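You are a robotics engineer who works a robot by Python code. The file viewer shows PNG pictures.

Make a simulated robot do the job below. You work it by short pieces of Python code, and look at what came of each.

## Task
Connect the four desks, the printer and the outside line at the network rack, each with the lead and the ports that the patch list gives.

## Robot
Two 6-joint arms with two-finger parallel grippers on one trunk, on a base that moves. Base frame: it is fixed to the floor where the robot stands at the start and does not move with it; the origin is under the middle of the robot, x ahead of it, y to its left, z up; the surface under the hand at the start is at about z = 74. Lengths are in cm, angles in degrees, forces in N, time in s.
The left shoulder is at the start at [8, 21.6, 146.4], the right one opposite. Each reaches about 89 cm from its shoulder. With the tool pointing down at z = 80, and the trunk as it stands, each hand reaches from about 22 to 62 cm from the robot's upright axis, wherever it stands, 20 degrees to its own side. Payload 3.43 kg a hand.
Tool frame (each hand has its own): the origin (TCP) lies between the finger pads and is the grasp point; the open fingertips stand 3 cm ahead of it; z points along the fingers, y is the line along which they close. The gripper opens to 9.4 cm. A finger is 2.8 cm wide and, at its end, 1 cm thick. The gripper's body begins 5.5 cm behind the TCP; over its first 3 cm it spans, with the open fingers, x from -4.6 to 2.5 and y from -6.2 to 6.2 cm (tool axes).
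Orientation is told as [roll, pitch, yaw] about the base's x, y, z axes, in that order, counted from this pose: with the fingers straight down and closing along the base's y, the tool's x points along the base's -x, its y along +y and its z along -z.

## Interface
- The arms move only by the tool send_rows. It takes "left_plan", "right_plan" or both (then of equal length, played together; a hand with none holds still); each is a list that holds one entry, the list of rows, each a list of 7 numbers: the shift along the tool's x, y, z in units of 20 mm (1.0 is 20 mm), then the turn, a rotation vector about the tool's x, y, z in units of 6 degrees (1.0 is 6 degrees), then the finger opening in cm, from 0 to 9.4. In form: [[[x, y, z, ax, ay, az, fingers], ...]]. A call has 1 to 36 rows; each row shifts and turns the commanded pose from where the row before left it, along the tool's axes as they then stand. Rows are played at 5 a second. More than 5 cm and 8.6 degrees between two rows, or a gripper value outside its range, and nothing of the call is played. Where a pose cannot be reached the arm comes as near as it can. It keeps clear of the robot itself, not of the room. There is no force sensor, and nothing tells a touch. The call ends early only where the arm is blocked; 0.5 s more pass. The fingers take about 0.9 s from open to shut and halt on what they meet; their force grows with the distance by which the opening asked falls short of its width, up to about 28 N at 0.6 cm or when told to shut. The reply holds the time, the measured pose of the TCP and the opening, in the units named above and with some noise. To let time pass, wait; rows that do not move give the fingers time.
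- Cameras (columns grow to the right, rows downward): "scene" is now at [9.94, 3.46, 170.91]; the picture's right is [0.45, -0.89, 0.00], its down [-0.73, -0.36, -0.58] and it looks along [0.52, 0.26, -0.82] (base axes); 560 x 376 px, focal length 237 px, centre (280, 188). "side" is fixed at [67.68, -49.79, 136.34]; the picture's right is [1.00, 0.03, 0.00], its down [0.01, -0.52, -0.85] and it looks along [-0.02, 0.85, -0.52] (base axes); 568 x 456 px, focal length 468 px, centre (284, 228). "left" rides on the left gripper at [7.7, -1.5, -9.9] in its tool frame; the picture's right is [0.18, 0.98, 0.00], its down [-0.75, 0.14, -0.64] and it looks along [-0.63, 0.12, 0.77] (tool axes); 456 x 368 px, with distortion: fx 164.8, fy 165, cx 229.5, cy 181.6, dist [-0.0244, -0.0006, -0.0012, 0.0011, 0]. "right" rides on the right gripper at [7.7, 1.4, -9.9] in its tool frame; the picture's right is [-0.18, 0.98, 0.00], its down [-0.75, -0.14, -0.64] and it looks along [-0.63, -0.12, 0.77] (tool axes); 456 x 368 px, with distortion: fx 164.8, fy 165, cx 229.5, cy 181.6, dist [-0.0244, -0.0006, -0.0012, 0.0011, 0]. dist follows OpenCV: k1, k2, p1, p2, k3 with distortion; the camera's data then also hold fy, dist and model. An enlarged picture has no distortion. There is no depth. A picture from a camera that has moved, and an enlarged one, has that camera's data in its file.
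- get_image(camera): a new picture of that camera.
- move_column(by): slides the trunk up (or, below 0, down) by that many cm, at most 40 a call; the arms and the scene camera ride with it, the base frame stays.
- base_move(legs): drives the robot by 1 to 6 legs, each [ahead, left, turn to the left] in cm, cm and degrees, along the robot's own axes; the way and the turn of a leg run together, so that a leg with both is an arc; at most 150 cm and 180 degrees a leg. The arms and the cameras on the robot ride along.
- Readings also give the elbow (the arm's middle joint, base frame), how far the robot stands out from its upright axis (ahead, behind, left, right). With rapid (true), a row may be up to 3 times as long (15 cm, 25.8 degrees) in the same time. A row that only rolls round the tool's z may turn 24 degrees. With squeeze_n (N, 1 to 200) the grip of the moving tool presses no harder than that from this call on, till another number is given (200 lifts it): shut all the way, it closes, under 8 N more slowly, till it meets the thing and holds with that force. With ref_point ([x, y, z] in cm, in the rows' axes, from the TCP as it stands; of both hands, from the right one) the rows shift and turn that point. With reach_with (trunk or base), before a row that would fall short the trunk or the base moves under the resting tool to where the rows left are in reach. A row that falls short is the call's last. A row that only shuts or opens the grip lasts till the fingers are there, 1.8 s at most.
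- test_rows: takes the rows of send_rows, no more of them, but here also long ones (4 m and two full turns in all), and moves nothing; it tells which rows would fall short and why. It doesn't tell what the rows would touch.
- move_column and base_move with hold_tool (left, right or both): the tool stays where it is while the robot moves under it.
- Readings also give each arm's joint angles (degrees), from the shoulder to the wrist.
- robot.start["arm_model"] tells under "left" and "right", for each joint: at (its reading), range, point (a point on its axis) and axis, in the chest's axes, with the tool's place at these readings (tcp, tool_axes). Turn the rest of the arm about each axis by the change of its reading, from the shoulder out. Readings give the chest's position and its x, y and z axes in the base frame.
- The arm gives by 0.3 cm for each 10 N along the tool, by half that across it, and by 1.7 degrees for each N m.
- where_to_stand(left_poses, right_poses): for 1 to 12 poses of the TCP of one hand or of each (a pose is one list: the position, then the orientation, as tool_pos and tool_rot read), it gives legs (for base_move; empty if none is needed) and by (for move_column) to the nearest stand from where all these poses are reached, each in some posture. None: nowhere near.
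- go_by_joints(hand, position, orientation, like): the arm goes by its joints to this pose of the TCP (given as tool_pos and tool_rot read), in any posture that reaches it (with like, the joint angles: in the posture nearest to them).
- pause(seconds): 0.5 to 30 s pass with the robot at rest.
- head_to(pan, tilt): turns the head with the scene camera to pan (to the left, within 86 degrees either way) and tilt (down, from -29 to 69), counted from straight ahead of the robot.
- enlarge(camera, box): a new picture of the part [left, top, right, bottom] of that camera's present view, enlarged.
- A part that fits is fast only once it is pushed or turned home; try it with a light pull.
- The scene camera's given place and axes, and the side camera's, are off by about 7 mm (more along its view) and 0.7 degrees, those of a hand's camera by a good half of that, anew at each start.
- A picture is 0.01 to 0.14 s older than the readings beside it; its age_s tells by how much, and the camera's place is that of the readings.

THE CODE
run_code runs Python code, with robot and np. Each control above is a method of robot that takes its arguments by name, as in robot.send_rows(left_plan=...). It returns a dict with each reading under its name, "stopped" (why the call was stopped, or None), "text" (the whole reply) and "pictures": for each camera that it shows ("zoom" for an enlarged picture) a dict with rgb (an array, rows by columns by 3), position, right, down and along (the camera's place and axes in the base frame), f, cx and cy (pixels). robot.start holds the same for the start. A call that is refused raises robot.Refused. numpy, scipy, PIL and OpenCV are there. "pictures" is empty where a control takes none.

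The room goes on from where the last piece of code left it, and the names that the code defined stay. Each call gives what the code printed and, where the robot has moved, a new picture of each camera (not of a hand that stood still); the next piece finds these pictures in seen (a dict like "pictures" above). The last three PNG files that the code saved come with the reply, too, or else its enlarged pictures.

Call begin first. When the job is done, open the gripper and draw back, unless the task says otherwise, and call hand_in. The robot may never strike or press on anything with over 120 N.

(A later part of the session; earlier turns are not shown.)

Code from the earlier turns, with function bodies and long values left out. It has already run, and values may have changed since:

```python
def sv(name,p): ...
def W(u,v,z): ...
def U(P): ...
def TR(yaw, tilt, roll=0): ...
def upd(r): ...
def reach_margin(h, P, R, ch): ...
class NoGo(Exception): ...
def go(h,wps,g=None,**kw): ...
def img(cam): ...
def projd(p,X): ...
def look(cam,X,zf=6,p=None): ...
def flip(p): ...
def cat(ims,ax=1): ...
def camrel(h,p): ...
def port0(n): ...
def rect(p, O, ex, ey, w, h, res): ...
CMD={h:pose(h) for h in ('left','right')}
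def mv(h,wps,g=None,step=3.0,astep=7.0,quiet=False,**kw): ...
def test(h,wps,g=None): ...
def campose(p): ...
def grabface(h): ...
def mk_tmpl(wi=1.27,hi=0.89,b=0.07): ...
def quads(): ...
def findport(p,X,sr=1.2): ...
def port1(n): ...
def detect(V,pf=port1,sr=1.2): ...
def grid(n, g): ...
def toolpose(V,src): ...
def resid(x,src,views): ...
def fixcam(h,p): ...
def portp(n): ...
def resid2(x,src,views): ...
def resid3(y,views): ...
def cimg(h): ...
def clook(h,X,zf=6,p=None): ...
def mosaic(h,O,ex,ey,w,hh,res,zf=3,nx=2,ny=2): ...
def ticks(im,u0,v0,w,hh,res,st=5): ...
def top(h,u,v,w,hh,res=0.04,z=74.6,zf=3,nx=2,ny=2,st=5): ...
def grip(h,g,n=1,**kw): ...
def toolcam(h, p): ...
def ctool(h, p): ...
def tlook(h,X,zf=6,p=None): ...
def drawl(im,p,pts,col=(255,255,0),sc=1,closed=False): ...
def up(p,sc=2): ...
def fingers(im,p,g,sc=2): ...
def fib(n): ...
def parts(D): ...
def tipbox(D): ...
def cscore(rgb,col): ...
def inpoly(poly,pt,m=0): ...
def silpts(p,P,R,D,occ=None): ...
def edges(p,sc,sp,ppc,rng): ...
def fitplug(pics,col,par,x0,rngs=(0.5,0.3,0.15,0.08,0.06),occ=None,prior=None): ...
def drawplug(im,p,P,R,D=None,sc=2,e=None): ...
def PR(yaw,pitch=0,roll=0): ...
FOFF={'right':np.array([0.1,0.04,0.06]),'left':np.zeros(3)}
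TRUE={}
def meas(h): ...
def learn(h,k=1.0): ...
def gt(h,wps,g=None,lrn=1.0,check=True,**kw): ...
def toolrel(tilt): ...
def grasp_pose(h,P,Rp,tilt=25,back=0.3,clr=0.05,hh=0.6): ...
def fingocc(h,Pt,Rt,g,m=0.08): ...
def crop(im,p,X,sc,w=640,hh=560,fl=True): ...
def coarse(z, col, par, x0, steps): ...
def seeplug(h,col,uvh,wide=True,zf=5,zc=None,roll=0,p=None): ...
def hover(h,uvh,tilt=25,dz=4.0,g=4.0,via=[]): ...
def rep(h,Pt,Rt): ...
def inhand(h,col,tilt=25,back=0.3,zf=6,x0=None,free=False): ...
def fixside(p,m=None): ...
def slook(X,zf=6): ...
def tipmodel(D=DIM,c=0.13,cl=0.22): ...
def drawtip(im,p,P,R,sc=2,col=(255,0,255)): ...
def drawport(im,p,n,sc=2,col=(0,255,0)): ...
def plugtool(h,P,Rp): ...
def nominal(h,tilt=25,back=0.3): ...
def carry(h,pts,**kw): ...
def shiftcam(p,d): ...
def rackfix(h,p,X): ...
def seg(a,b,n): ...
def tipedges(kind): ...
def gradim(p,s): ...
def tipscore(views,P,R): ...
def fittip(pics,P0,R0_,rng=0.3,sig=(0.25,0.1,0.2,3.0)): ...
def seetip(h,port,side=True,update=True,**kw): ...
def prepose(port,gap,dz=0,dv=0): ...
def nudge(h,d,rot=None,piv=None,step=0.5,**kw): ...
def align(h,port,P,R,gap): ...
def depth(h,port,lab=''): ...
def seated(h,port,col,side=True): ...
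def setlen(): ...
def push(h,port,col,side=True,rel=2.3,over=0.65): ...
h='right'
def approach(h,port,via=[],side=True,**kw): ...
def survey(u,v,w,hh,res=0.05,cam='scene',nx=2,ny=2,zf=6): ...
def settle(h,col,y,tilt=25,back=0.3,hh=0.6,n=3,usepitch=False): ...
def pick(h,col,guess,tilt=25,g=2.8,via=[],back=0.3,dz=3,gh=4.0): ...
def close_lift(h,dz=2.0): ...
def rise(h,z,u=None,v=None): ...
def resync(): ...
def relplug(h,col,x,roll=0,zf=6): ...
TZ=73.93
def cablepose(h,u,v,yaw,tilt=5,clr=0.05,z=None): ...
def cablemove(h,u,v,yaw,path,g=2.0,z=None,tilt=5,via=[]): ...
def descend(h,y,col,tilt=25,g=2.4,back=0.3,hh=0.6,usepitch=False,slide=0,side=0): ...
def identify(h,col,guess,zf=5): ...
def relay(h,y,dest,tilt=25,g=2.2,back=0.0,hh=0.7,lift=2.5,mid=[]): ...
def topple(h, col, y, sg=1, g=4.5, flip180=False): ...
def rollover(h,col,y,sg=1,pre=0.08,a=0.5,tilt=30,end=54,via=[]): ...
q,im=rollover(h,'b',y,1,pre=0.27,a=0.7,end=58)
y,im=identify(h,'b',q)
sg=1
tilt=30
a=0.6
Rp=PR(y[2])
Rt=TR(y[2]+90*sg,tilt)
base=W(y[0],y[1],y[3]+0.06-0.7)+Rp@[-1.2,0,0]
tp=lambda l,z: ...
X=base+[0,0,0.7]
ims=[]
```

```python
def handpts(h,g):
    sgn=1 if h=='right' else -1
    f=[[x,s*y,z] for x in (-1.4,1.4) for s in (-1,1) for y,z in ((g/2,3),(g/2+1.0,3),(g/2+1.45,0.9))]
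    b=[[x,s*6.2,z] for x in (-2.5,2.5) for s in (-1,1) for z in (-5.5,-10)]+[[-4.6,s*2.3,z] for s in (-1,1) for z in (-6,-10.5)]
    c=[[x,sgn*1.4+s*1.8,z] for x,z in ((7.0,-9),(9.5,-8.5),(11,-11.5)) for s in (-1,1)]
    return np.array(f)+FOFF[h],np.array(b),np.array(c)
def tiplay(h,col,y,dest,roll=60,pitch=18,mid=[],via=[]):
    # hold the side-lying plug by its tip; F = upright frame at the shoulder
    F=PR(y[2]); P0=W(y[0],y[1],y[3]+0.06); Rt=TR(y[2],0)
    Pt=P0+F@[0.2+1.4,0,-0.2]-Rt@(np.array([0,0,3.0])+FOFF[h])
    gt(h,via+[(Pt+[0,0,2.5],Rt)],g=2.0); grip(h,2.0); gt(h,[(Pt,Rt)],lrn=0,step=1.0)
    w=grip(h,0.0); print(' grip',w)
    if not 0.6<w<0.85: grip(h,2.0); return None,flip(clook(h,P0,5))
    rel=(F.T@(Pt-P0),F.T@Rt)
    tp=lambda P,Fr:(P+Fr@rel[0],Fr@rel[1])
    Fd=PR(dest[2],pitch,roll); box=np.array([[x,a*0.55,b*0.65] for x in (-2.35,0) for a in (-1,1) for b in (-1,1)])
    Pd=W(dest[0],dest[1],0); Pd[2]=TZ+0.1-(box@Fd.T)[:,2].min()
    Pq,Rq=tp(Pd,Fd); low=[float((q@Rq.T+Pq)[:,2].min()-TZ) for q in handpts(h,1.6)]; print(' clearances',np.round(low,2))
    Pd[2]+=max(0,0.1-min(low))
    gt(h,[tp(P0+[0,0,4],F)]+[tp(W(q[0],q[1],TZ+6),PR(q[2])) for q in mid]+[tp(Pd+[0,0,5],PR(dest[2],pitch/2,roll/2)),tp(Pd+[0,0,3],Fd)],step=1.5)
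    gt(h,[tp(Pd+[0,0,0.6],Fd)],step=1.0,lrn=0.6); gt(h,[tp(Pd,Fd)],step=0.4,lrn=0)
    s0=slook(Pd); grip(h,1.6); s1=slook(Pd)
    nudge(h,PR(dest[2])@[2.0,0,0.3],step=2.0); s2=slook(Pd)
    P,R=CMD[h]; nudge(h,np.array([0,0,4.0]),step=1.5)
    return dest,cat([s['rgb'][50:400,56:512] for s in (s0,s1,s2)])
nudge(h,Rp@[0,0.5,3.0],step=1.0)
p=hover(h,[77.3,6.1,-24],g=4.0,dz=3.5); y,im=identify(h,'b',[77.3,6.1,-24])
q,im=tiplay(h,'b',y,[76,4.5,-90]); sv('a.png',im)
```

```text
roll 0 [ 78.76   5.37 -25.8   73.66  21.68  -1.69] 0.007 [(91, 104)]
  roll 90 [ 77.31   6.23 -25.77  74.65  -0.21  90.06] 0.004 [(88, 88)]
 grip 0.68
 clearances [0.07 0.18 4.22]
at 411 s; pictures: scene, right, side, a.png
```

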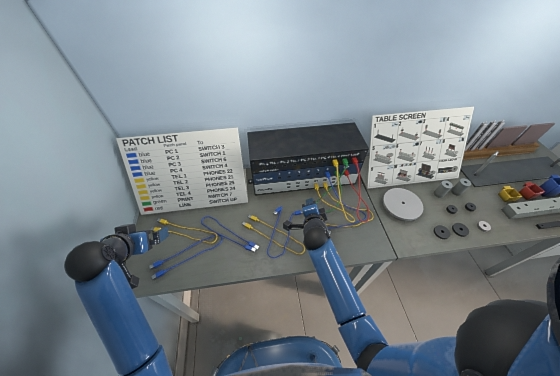

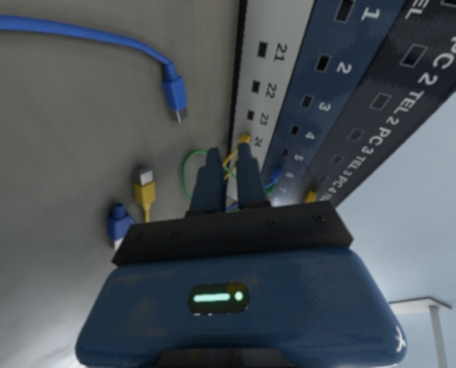

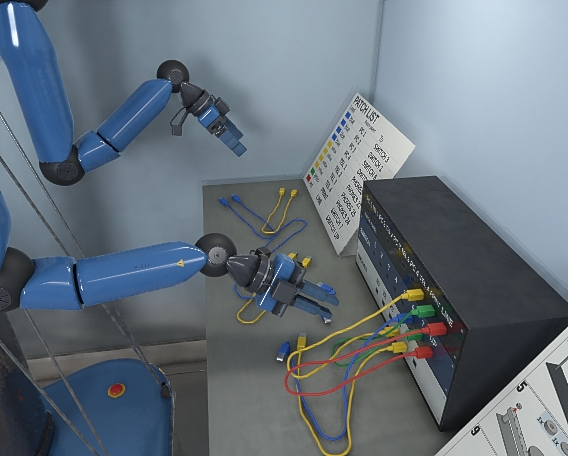

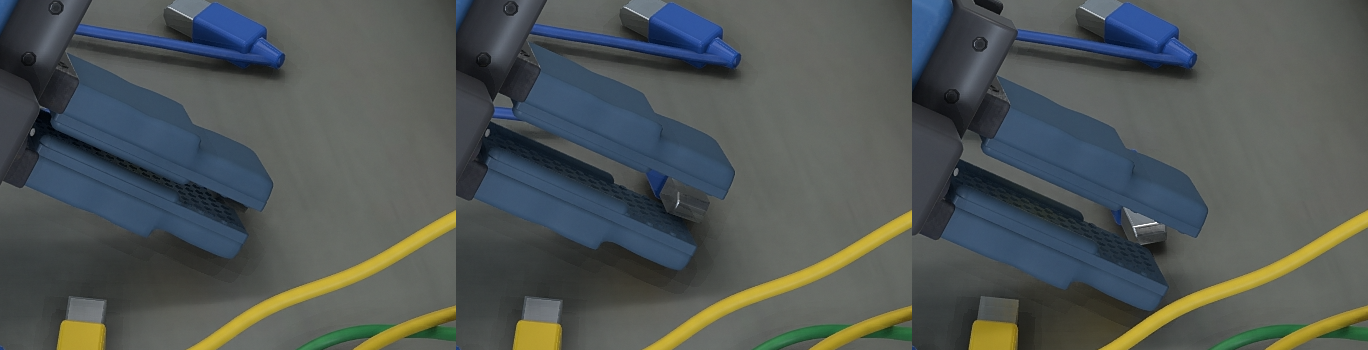

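```python
p=hover(h,[76,4.3,-90],g=4.0,dz=3.5,via=[rise(h,85,72,6)]); y,im=identify(h,'b',[76,4.3,-90]); sv('a.png',im)
if abs(y[5])<5:
    y,im=descend(h,y,'b',g=2.4,back=0.35); sv('b.png',im)
```

```text
roll 0 [ 75.93   4.26 -85.32  74.53   0.09   0.33] 0.004 [(90, 90)]
  roll 90 [ 76.11   5.69 -85.83  75.44  -8.88  89.08] 0.01 [(73, 81)]
  plug [ 75.84   4.15 -85.2   74.5    0.68   0.49] 0.003 [(81, 81)] err [-0.06  0.05 -0.18] yaw 0.1
  plug [ 75.88   4.17 -85.07  74.44   1.04   0.77] 0.004 [(78, 81)] err [-0.02  0.09 -0.04] yaw 0.3
at 416 s; pictures: scene, right, side, a.png, b.png
```

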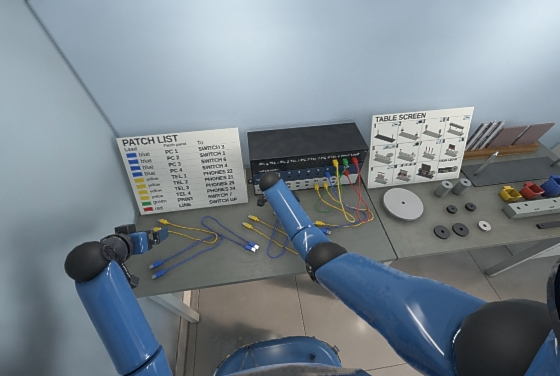

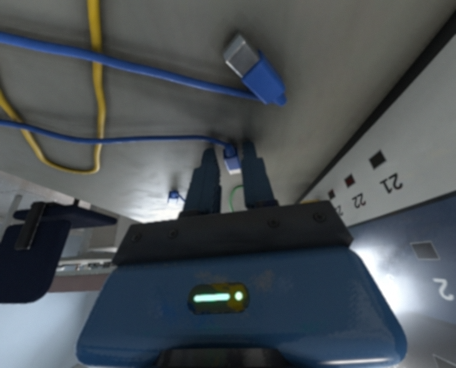

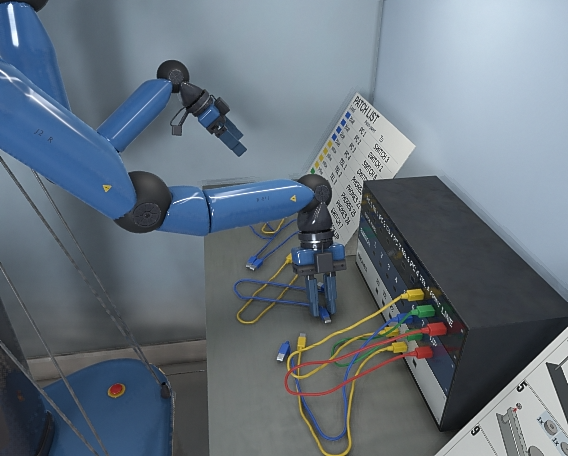

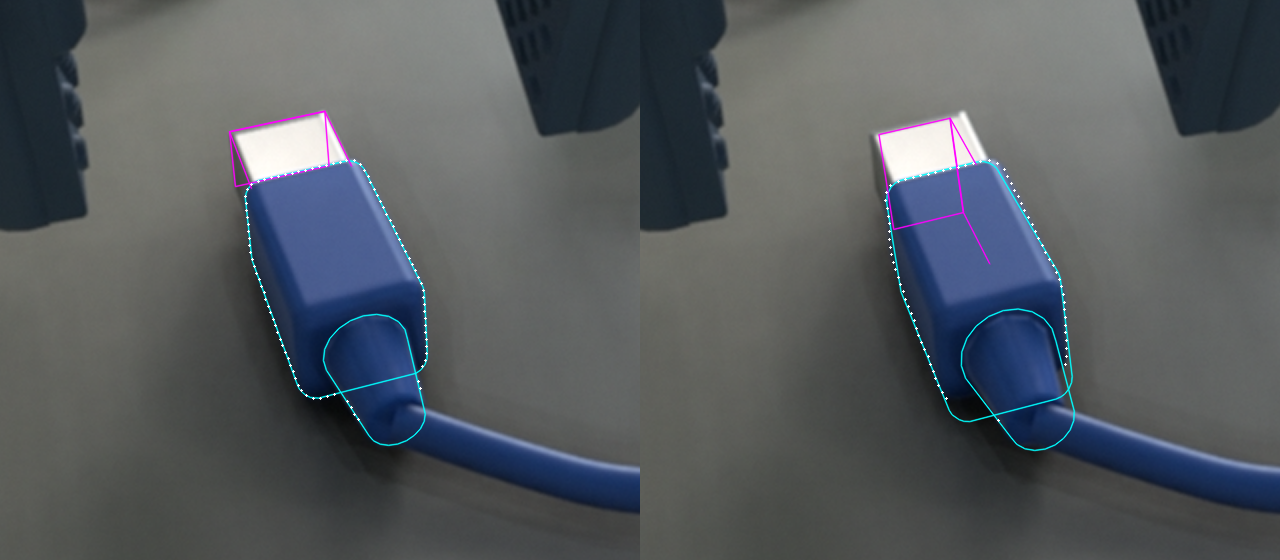

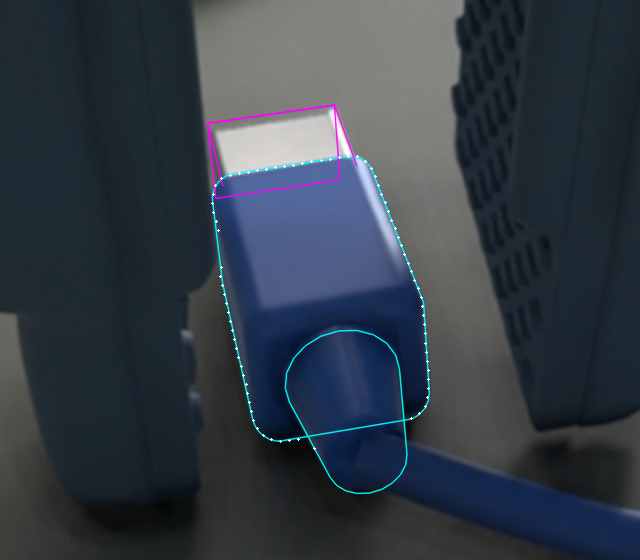

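```python
w=close_lift(h)
if 1.2<w<1.35:
    im2=approach(h,'S4',via=[(77,4,80,-50),(81,1,84,-5)]); sv('b.png',im2)
```

```text
grip 1.3
 ports 5 0.09 camfix [ 0.06 -0.05  0.11] | fit [-0.08 -0.02 -0.04 -0.37] 50.5 | tip-port [-1.13 -0.07 -0.08] yaw,pitch,roll [-0.15 -0.33  0.22]
 ports 5 0.08 camfix [ 0.11 -0.09 -0.07] | fit [-0.   -0.03 -0.06  0.05] 52.6 | tip-port [-0.42 -0.02  0.05] yaw,pitch,roll [-0.15  0.55  0.16]
at 422 s; pictures: scene, right, side, b.png
```

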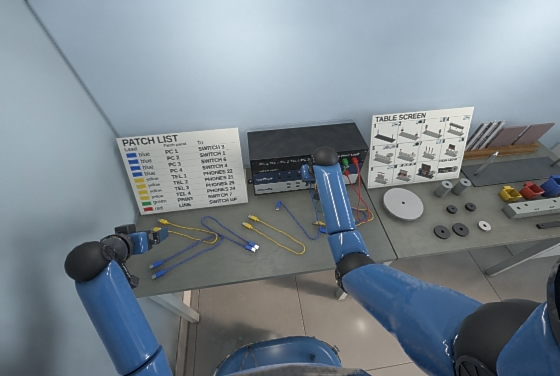

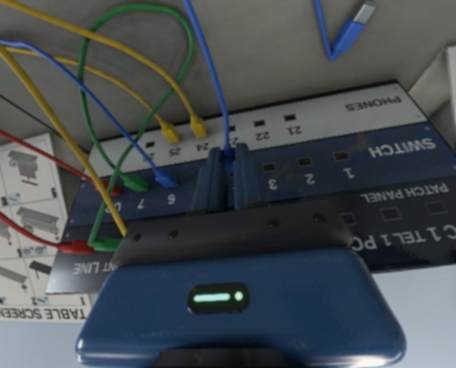

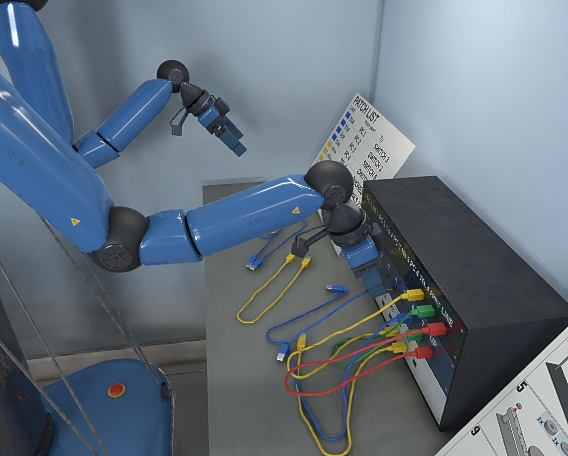

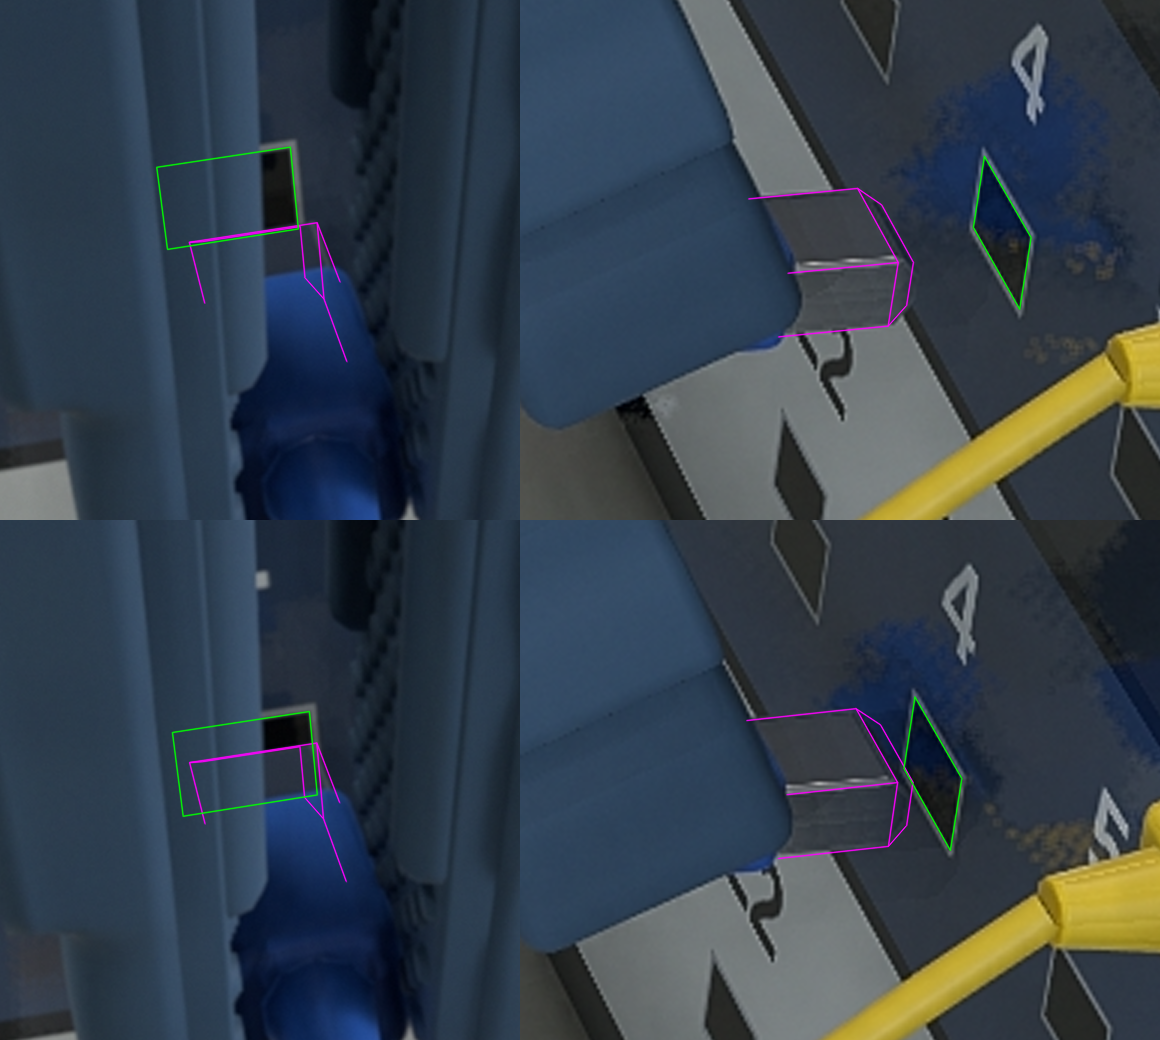

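```python
im=push(h,'S4','b',rel=2.3); sv('a.png',im)
gt(h,[rise(h,93,76,3),(W(67,6,88),TR(0,20))],g=9.0)
im,_=top(h,73,5,32,24,0.035,z=74.6,zf=2.6,nx=2,ny=2); sv('b.png',im)
```

```text
start shoulder-port [-1.77 -0.02  0.04] [-0.15  0.55  0.16] n 5 grip 1.29
  cmd -0.85 shoulder-port [-0.89 -0.    0.02] [-0.2   0.33  0.16] n 4 grip 1.29
  cmd 0.65 shoulder-port [ 0.01 -0.05  0.02] [ 0.01 -0.27  0.27] n 4 grip 1.29
  pull -0.32 shoulder-port [ 0.01 -0.04  0.  ] [0.03 0.75 0.16] n 3 grip 1.29
 seated S4 [ 0.01 -0.02  0.02 -1.15] 0.003 [(83, 83), (102, 103)]
at 433 s; pictures: scene, right, side, a.png, b.png
```

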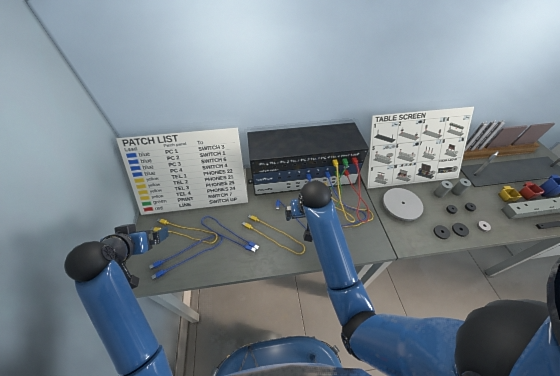

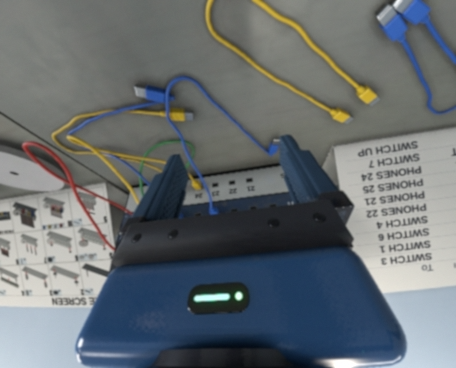

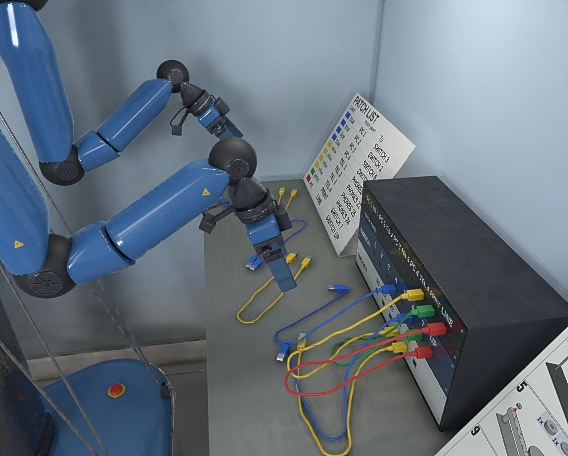

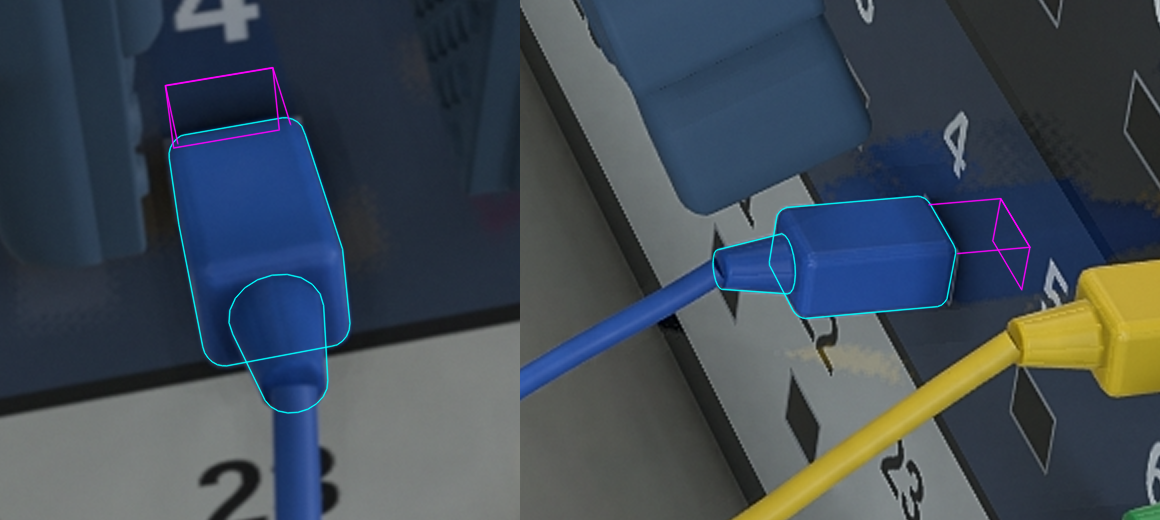

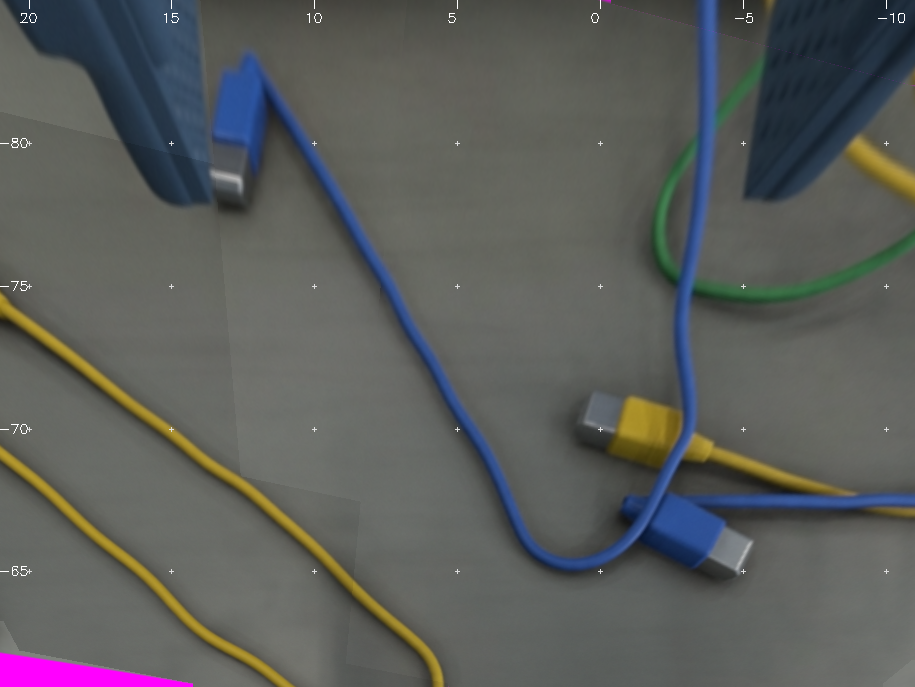

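```python
def hoverflip(h,q,tilt=15,dz=4,g=4.0,via=[]):
    R=TR(q[2]+180,tilt); c=W(q[0],q[1],TZ)+PR(q[2])@[-0.6,0,0]
    return gt(h,via+[(c+[0,0,dz]-R@np.array([0,0,3.0]),R)],g=g)
def relay2(h,y,dest,flipd=False,tilt=10,cx=-0.9,g=2.2,lift=3.0,mid=[],hh=0.6,via=[],rel=None):
    # grip centred cx along the plug; dest heading is given unwrapped from y[2]
    def tp(q,dz):
        R=TR(q[2]+(180 if flipd else 0),tilt); c=W(q[0],q[1],y[3]+0.05-hh+0.1+1.4*np.sin(np.radians(tilt))+dz)+PR(q[2])@[cx,0,0]
        return c-R@(np.array([0,0,3.0])+FOFF[h]),R
    gt(h,via+[tp(y,2.2)],g=g,lrn=0.6); grip(h,g); gt(h,[tp(y,0)],step=0.7,lrn=0)
    im=flip(clook(h,W(y[0],y[1],y[3])+PR(y[2])@[-1,0,0],5))
    w=grip(h,0.0); print(' grip',w)
    gt(h,[tp(y,lift)]+[tp(q,lift) for q in mid]+[tp(dest,lift),tp(dest,0.03)],step=1.0,lrn=0)
    grip(h,rel or g+0.3); nudge(h,np.array([0,0,3.5]),step=1.2)
    return im
hoverflip(h,[79.4,12.8,172],tilt=20)
y,im=identify(h,'b',[79.4,12.8,172]); sv('a.png',im)
```

```text
roll 0 [ 79.34  13.05 169.47  74.58  -1.09   0.95] 0.002 [(61, 63)]
  roll 90 [ 77.69  13.46 169.59  76.26   3.34  89.57] 0.003 [(53, 61)]
at 435 s; pictures: scene, right, side, a.png
```

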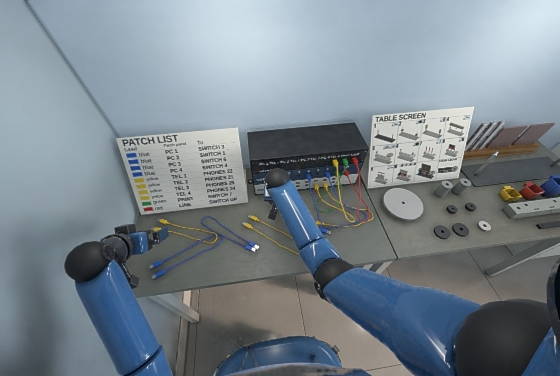

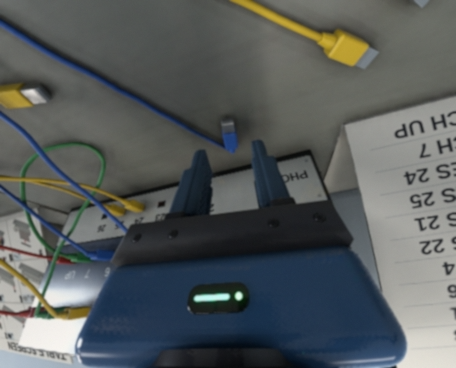

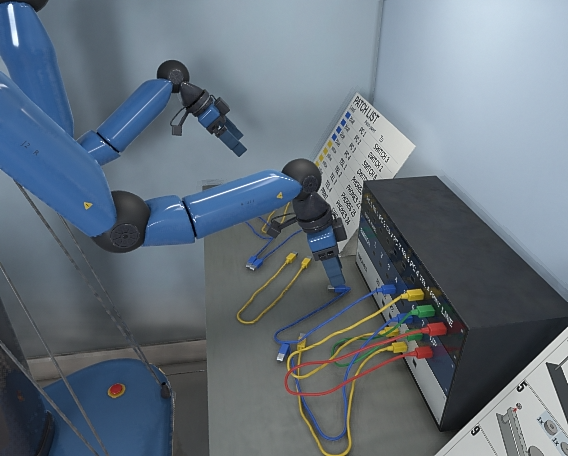

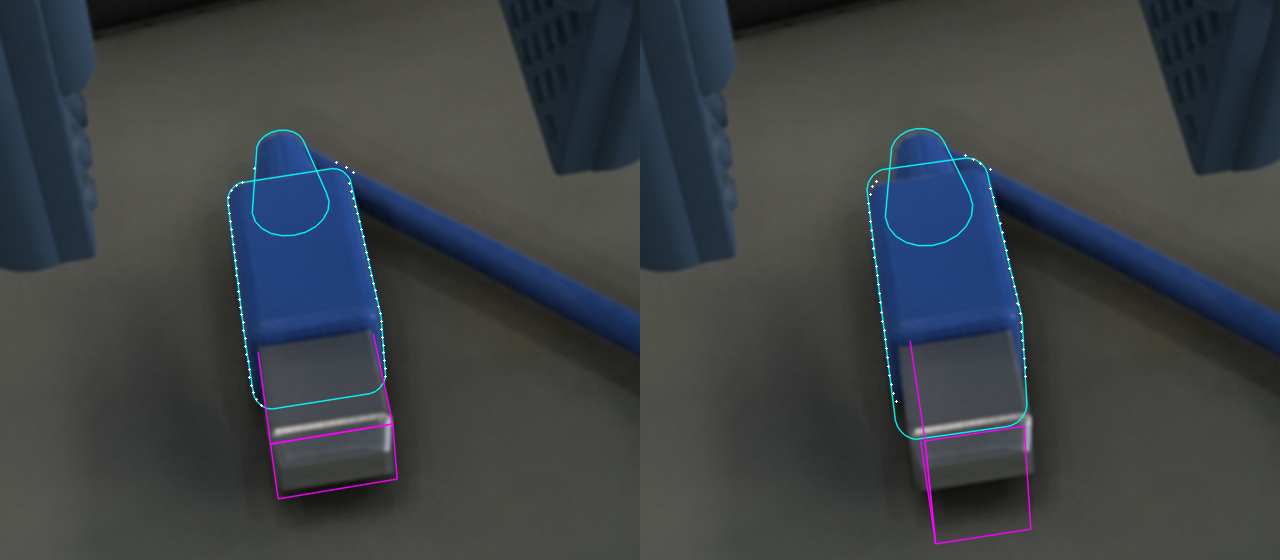

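```python
im0=relay2(h,y,[77.5,12,60],flipd=True,tilt=10,cx=0.6,mid=[(77,12.5,120)])
p=hover(h,[77.5,12,60],g=4.0,dz=3.5,via=[(W(76,11,84),TR(-30,12))]); y,im=identify(h,'b',[77.5,12,60]); sv('a.png',cat([im0,im]))
if abs(y[5])<5:
    y,im=descend(h,y,'b',g=2.4,back=0.35); sv('b.png',im)
```

```text
grip 1.29
  roll 0 [78.16  9.66 40.11 76.12 -1.29  1.16] 0.005 [(32, 88)]
  roll 90 [78.92 10.26 43.96 74.63  0.28 90.14] 0.003 [(6, 89)]
at 450 s; pictures: scene, right, side, a.png
```

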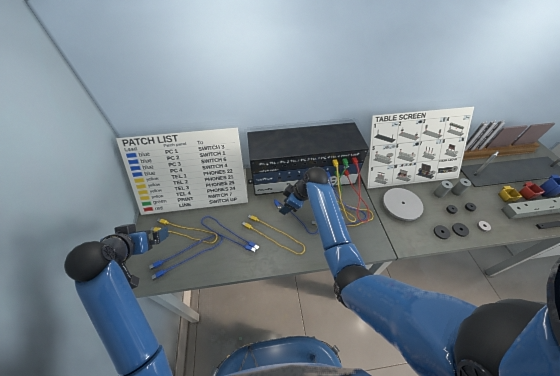

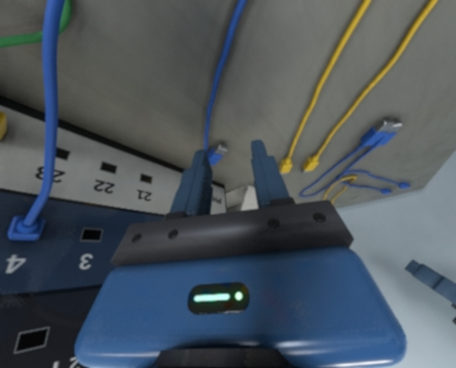

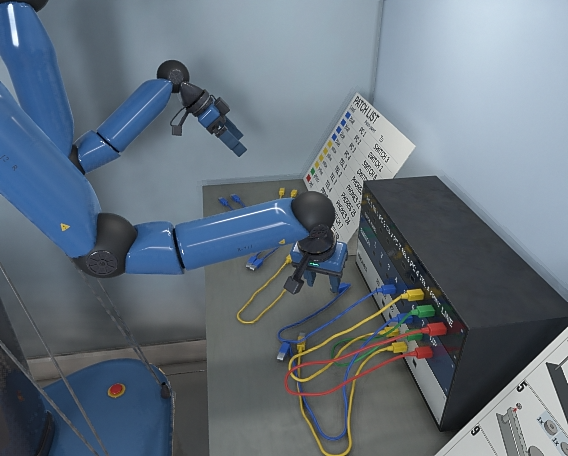

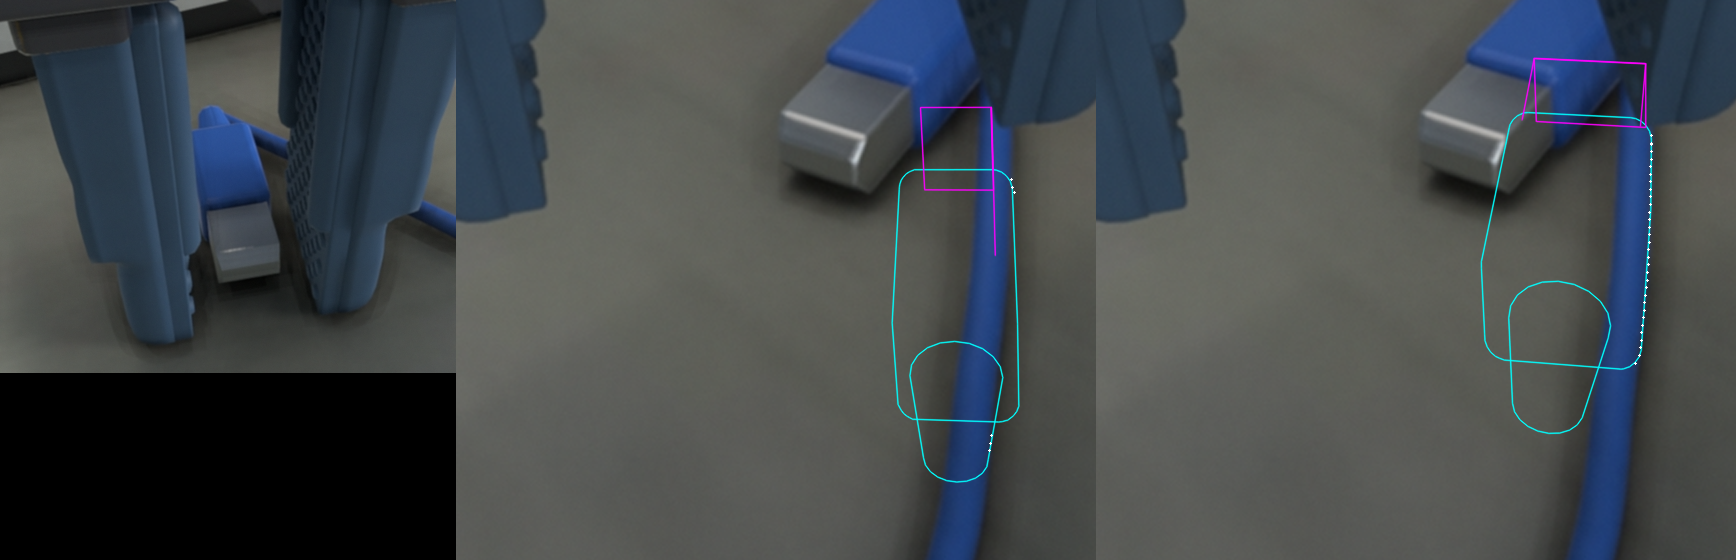

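```python
gt(h,[(W(74,9,86),TR(30,18))],g=7.0)
im,_=top(h,78,13,22,18,0.025,z=74.4,zf=3,nx=2,ny=2,st=2); sv('b.png',im)
```

```text
at 451 s; pictures: scene, right, side, b.png
```

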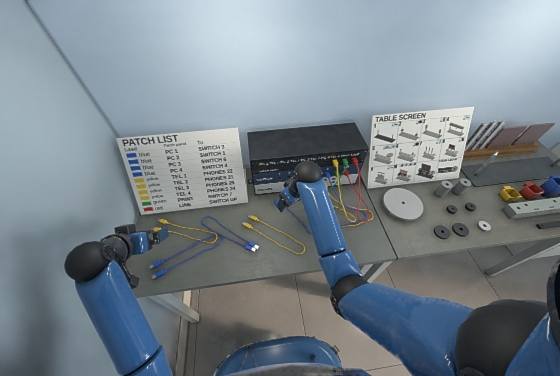

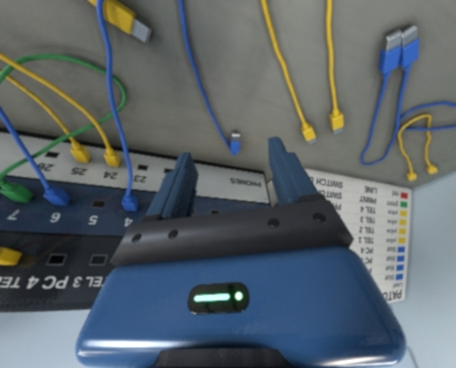

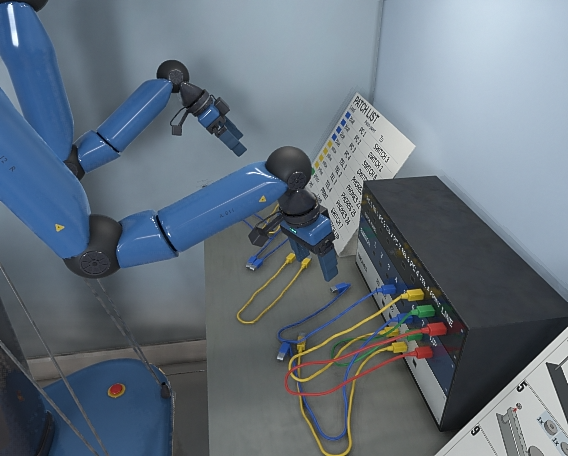

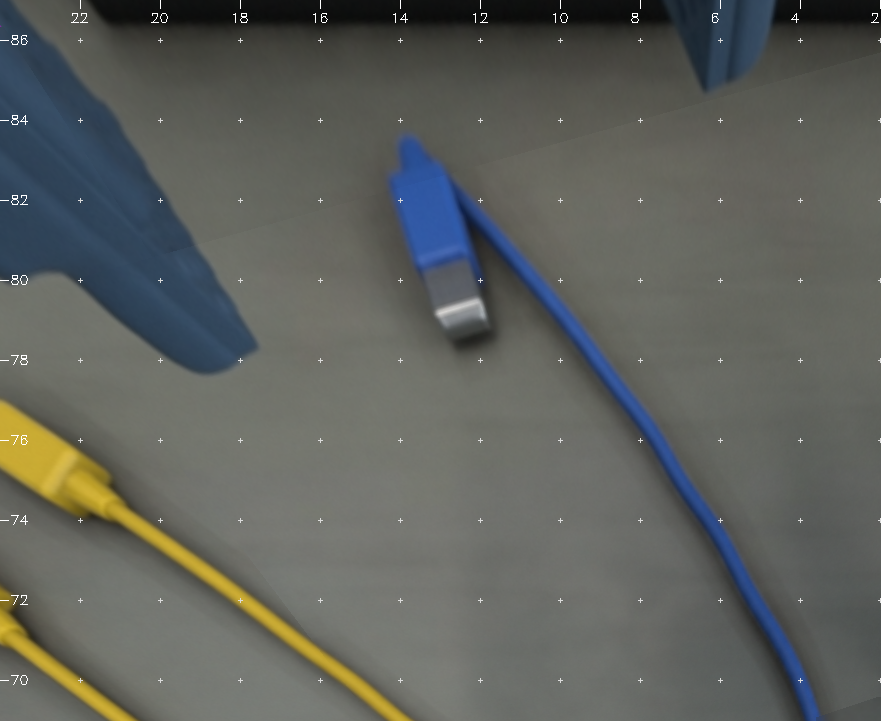

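```python
def relay2(h,y,dest,flipd=False,tilt=10,cx=-0.9,g=2.2,lift=3.0,mid=[],hh=0.6,via=[],rel=None,slide=0):
    def tp(q,dz,sl=0):
        R=TR(q[2]+(180 if flipd else 0),tilt); c=W(q[0],q[1],y[3]+0.05-hh+0.1+1.4*np.sin(np.radians(tilt))+dz)+PR(q[2])@[cx+sl,0,0]
        return c-R@(np.array([0,0,3.0])+FOFF[h]),R
    gt(h,via+[tp(y,2.2,slide)],g=g,lrn=0.6); grip(h,g); gt(h,([tp(y,0,slide)] if slide else [])+[tp(y,0)],step=0.7,lrn=0)
    im=flip(clook(h,W(y[0],y[1],y[3])+PR(y[2])@[-1,0,0],5))
    w=grip(h,0.0); print(' grip',w)
    if not 0.6<w<1.4: grip(h,g); return im
    gt(h,[tp(y,lift)]+[tp(q,lift) for q in mid]+[tp(dest,lift),tp(dest,0.03)],step=1.0,lrn=0)
    upd(robot.pause(seconds=1.5))
    grip(h,rel or g+0.3); nudge(h,np.array([0,0,3.5]),step=1.2)
    return im
hoverflip(h,[80,12.9,195],tilt=15)
y,im=identify(h,'b',[80,12.9,195]); sv('a.png',im)
if abs(y[5])<6:
    im0=relay2(h,y,[77.7,15.8,295],flipd=True,tilt=0,cx=1.6,g=1.8,lift=10,mid=[(77.5,14,245)],slide=1.6,rel=2.6)
    upd(robot.pause(seconds=2)); sv('b.png',cat([im0,slook(W(77,15,74.6),4)]))
```

```text
roll 0 [ 79.91  12.6  197.17  74.51  -0.08  -0.15] 0.002 [(61, 62)]
  roll 90 [ 78.88  11.64 222.54  75.84  -0.92  96.6 ] 0.004 [(33, 67)]
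 grip 1.08
at 469 s; pictures: scene, right, side, a.png, b.png
```

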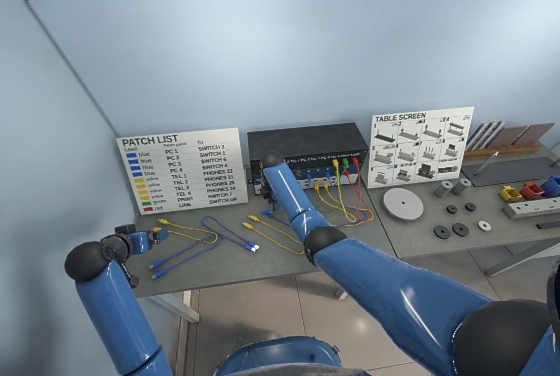

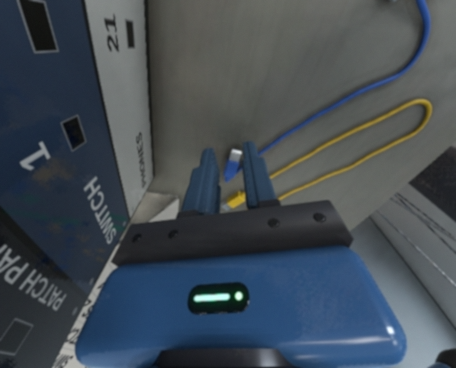

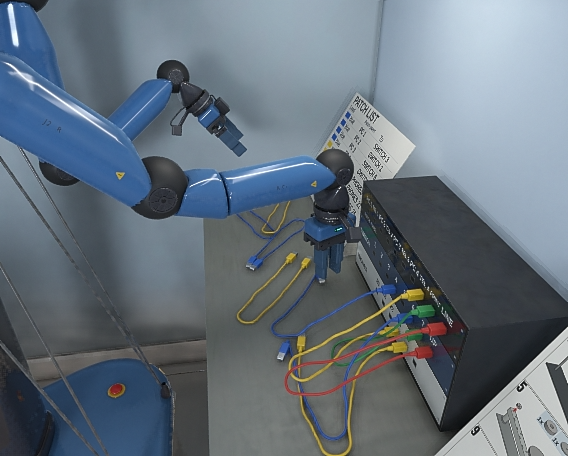

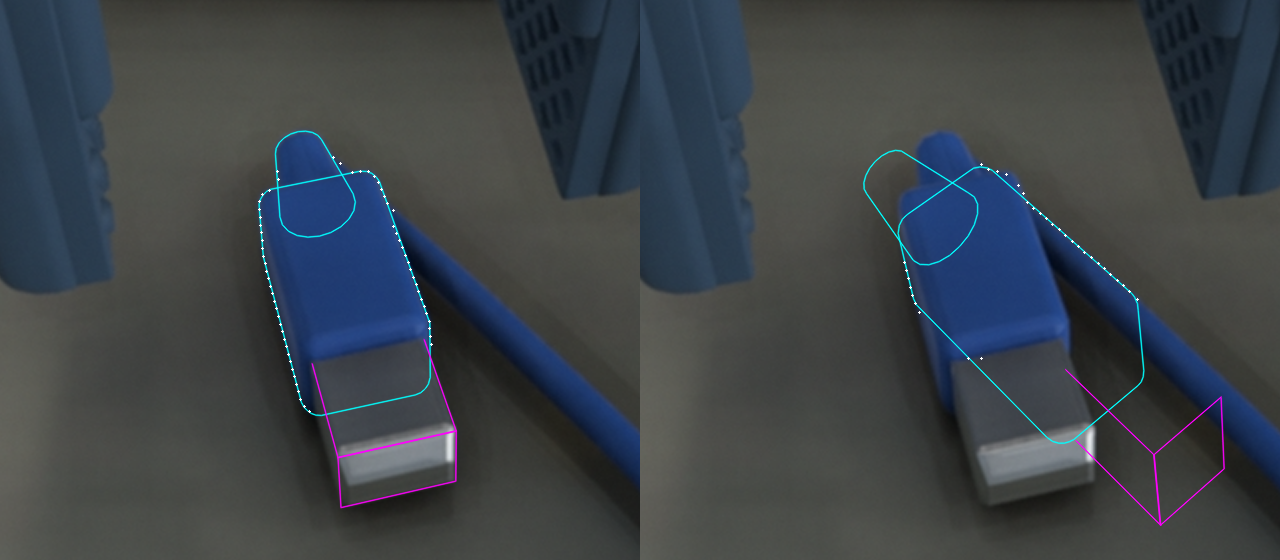

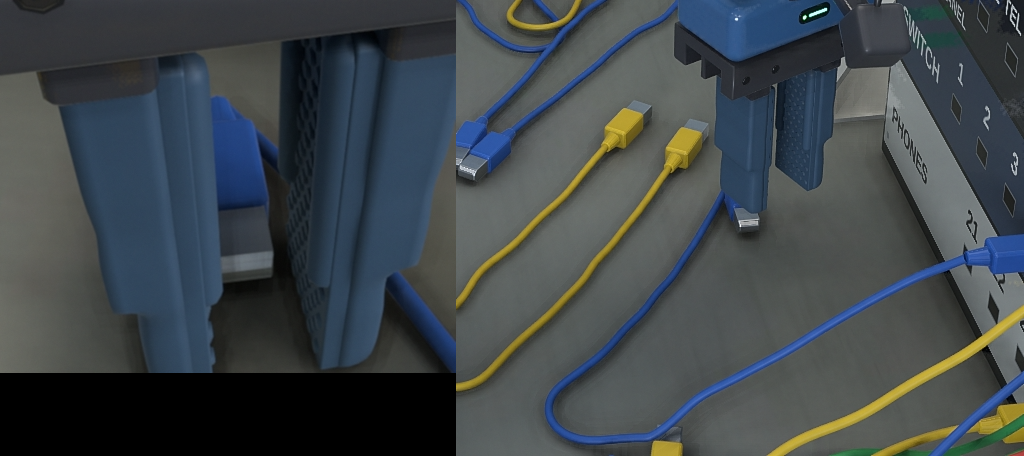

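```python
p=hover(h,[77.6,15.5,-80],g=4.0,dz=3.5,via=[(W(76,15,86),TR(60,5)),(W(76,15,86),TR(-20,12))]); y,im=identify(h,'b',[77.6,15.5,-80]); sv('a.png',im)
```

```text
roll 0 [ 77.76  16.4  -90.53  74.51   0.71   0.12] 0.004 [(85, 96)]
  roll 90 [ 77.62  18.43 -89.05  75.99  -9.97  91.07] 0.004 [(64, 83)]
at 475 s; pictures: scene, right, side, a.png
```

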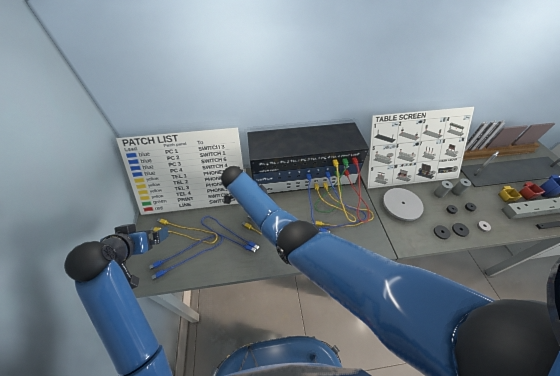

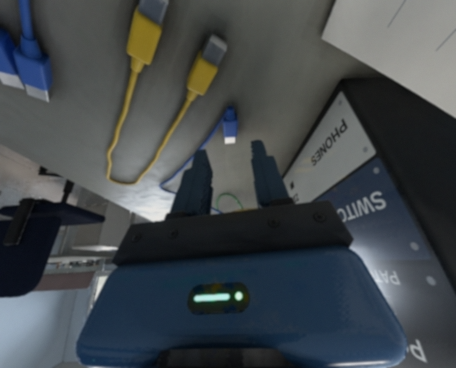

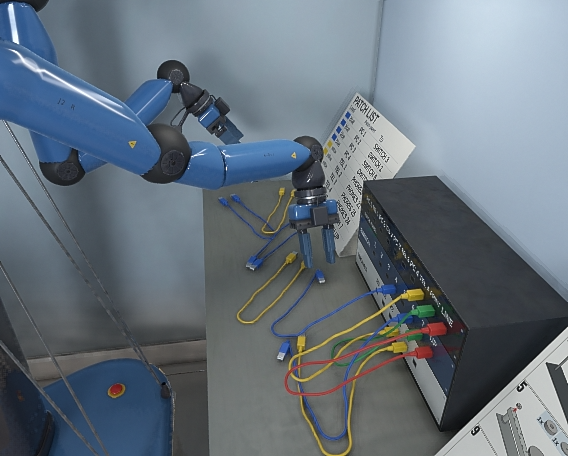

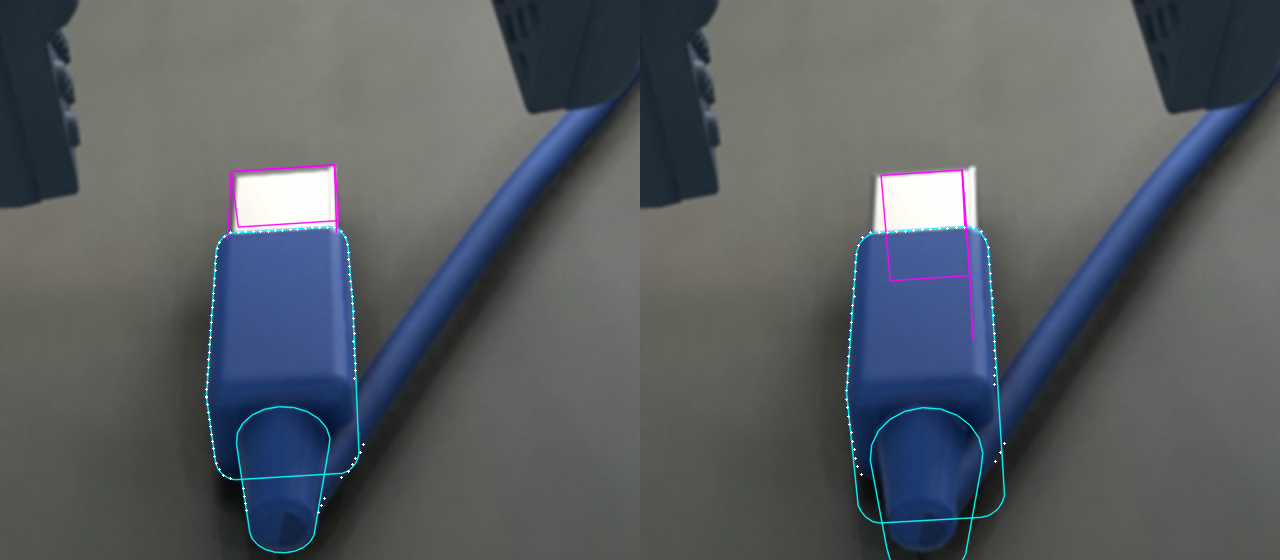

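```python
boot=W(y[0],y[1],0)+PR(y[2])@[-3.4,0,0]; q=U(boot+W(-0.5,0.2,0)+PR(-35)@[3.4,0,0]); print(q)
im0=relay2(h,y,[q[0],q[1],-35],tilt=18,cx=1.4,g=1.9,lift=0.8,slide=1.0,rel=2.6)
p=hover(h,[q[0],q[1],-35],g=4.0,dz=3.5); y,im=identify(h,'b',[q[0],q[1],-35]); sv('a.png',cat([im0,im]))
```

```text
[80.08 18.05  0.  ]
 grip 1.07
  roll 0 [ 79.6   18.31 -36.21  74.4    0.15  -0.19] 0.003 [(91, 92)]
  roll 90 [ 78.08  19.59 -37.24  75.83  -9.23  89.32] 0.005 [(70, 82)]
at 486 s; pictures: scene, right, side, a.png
```

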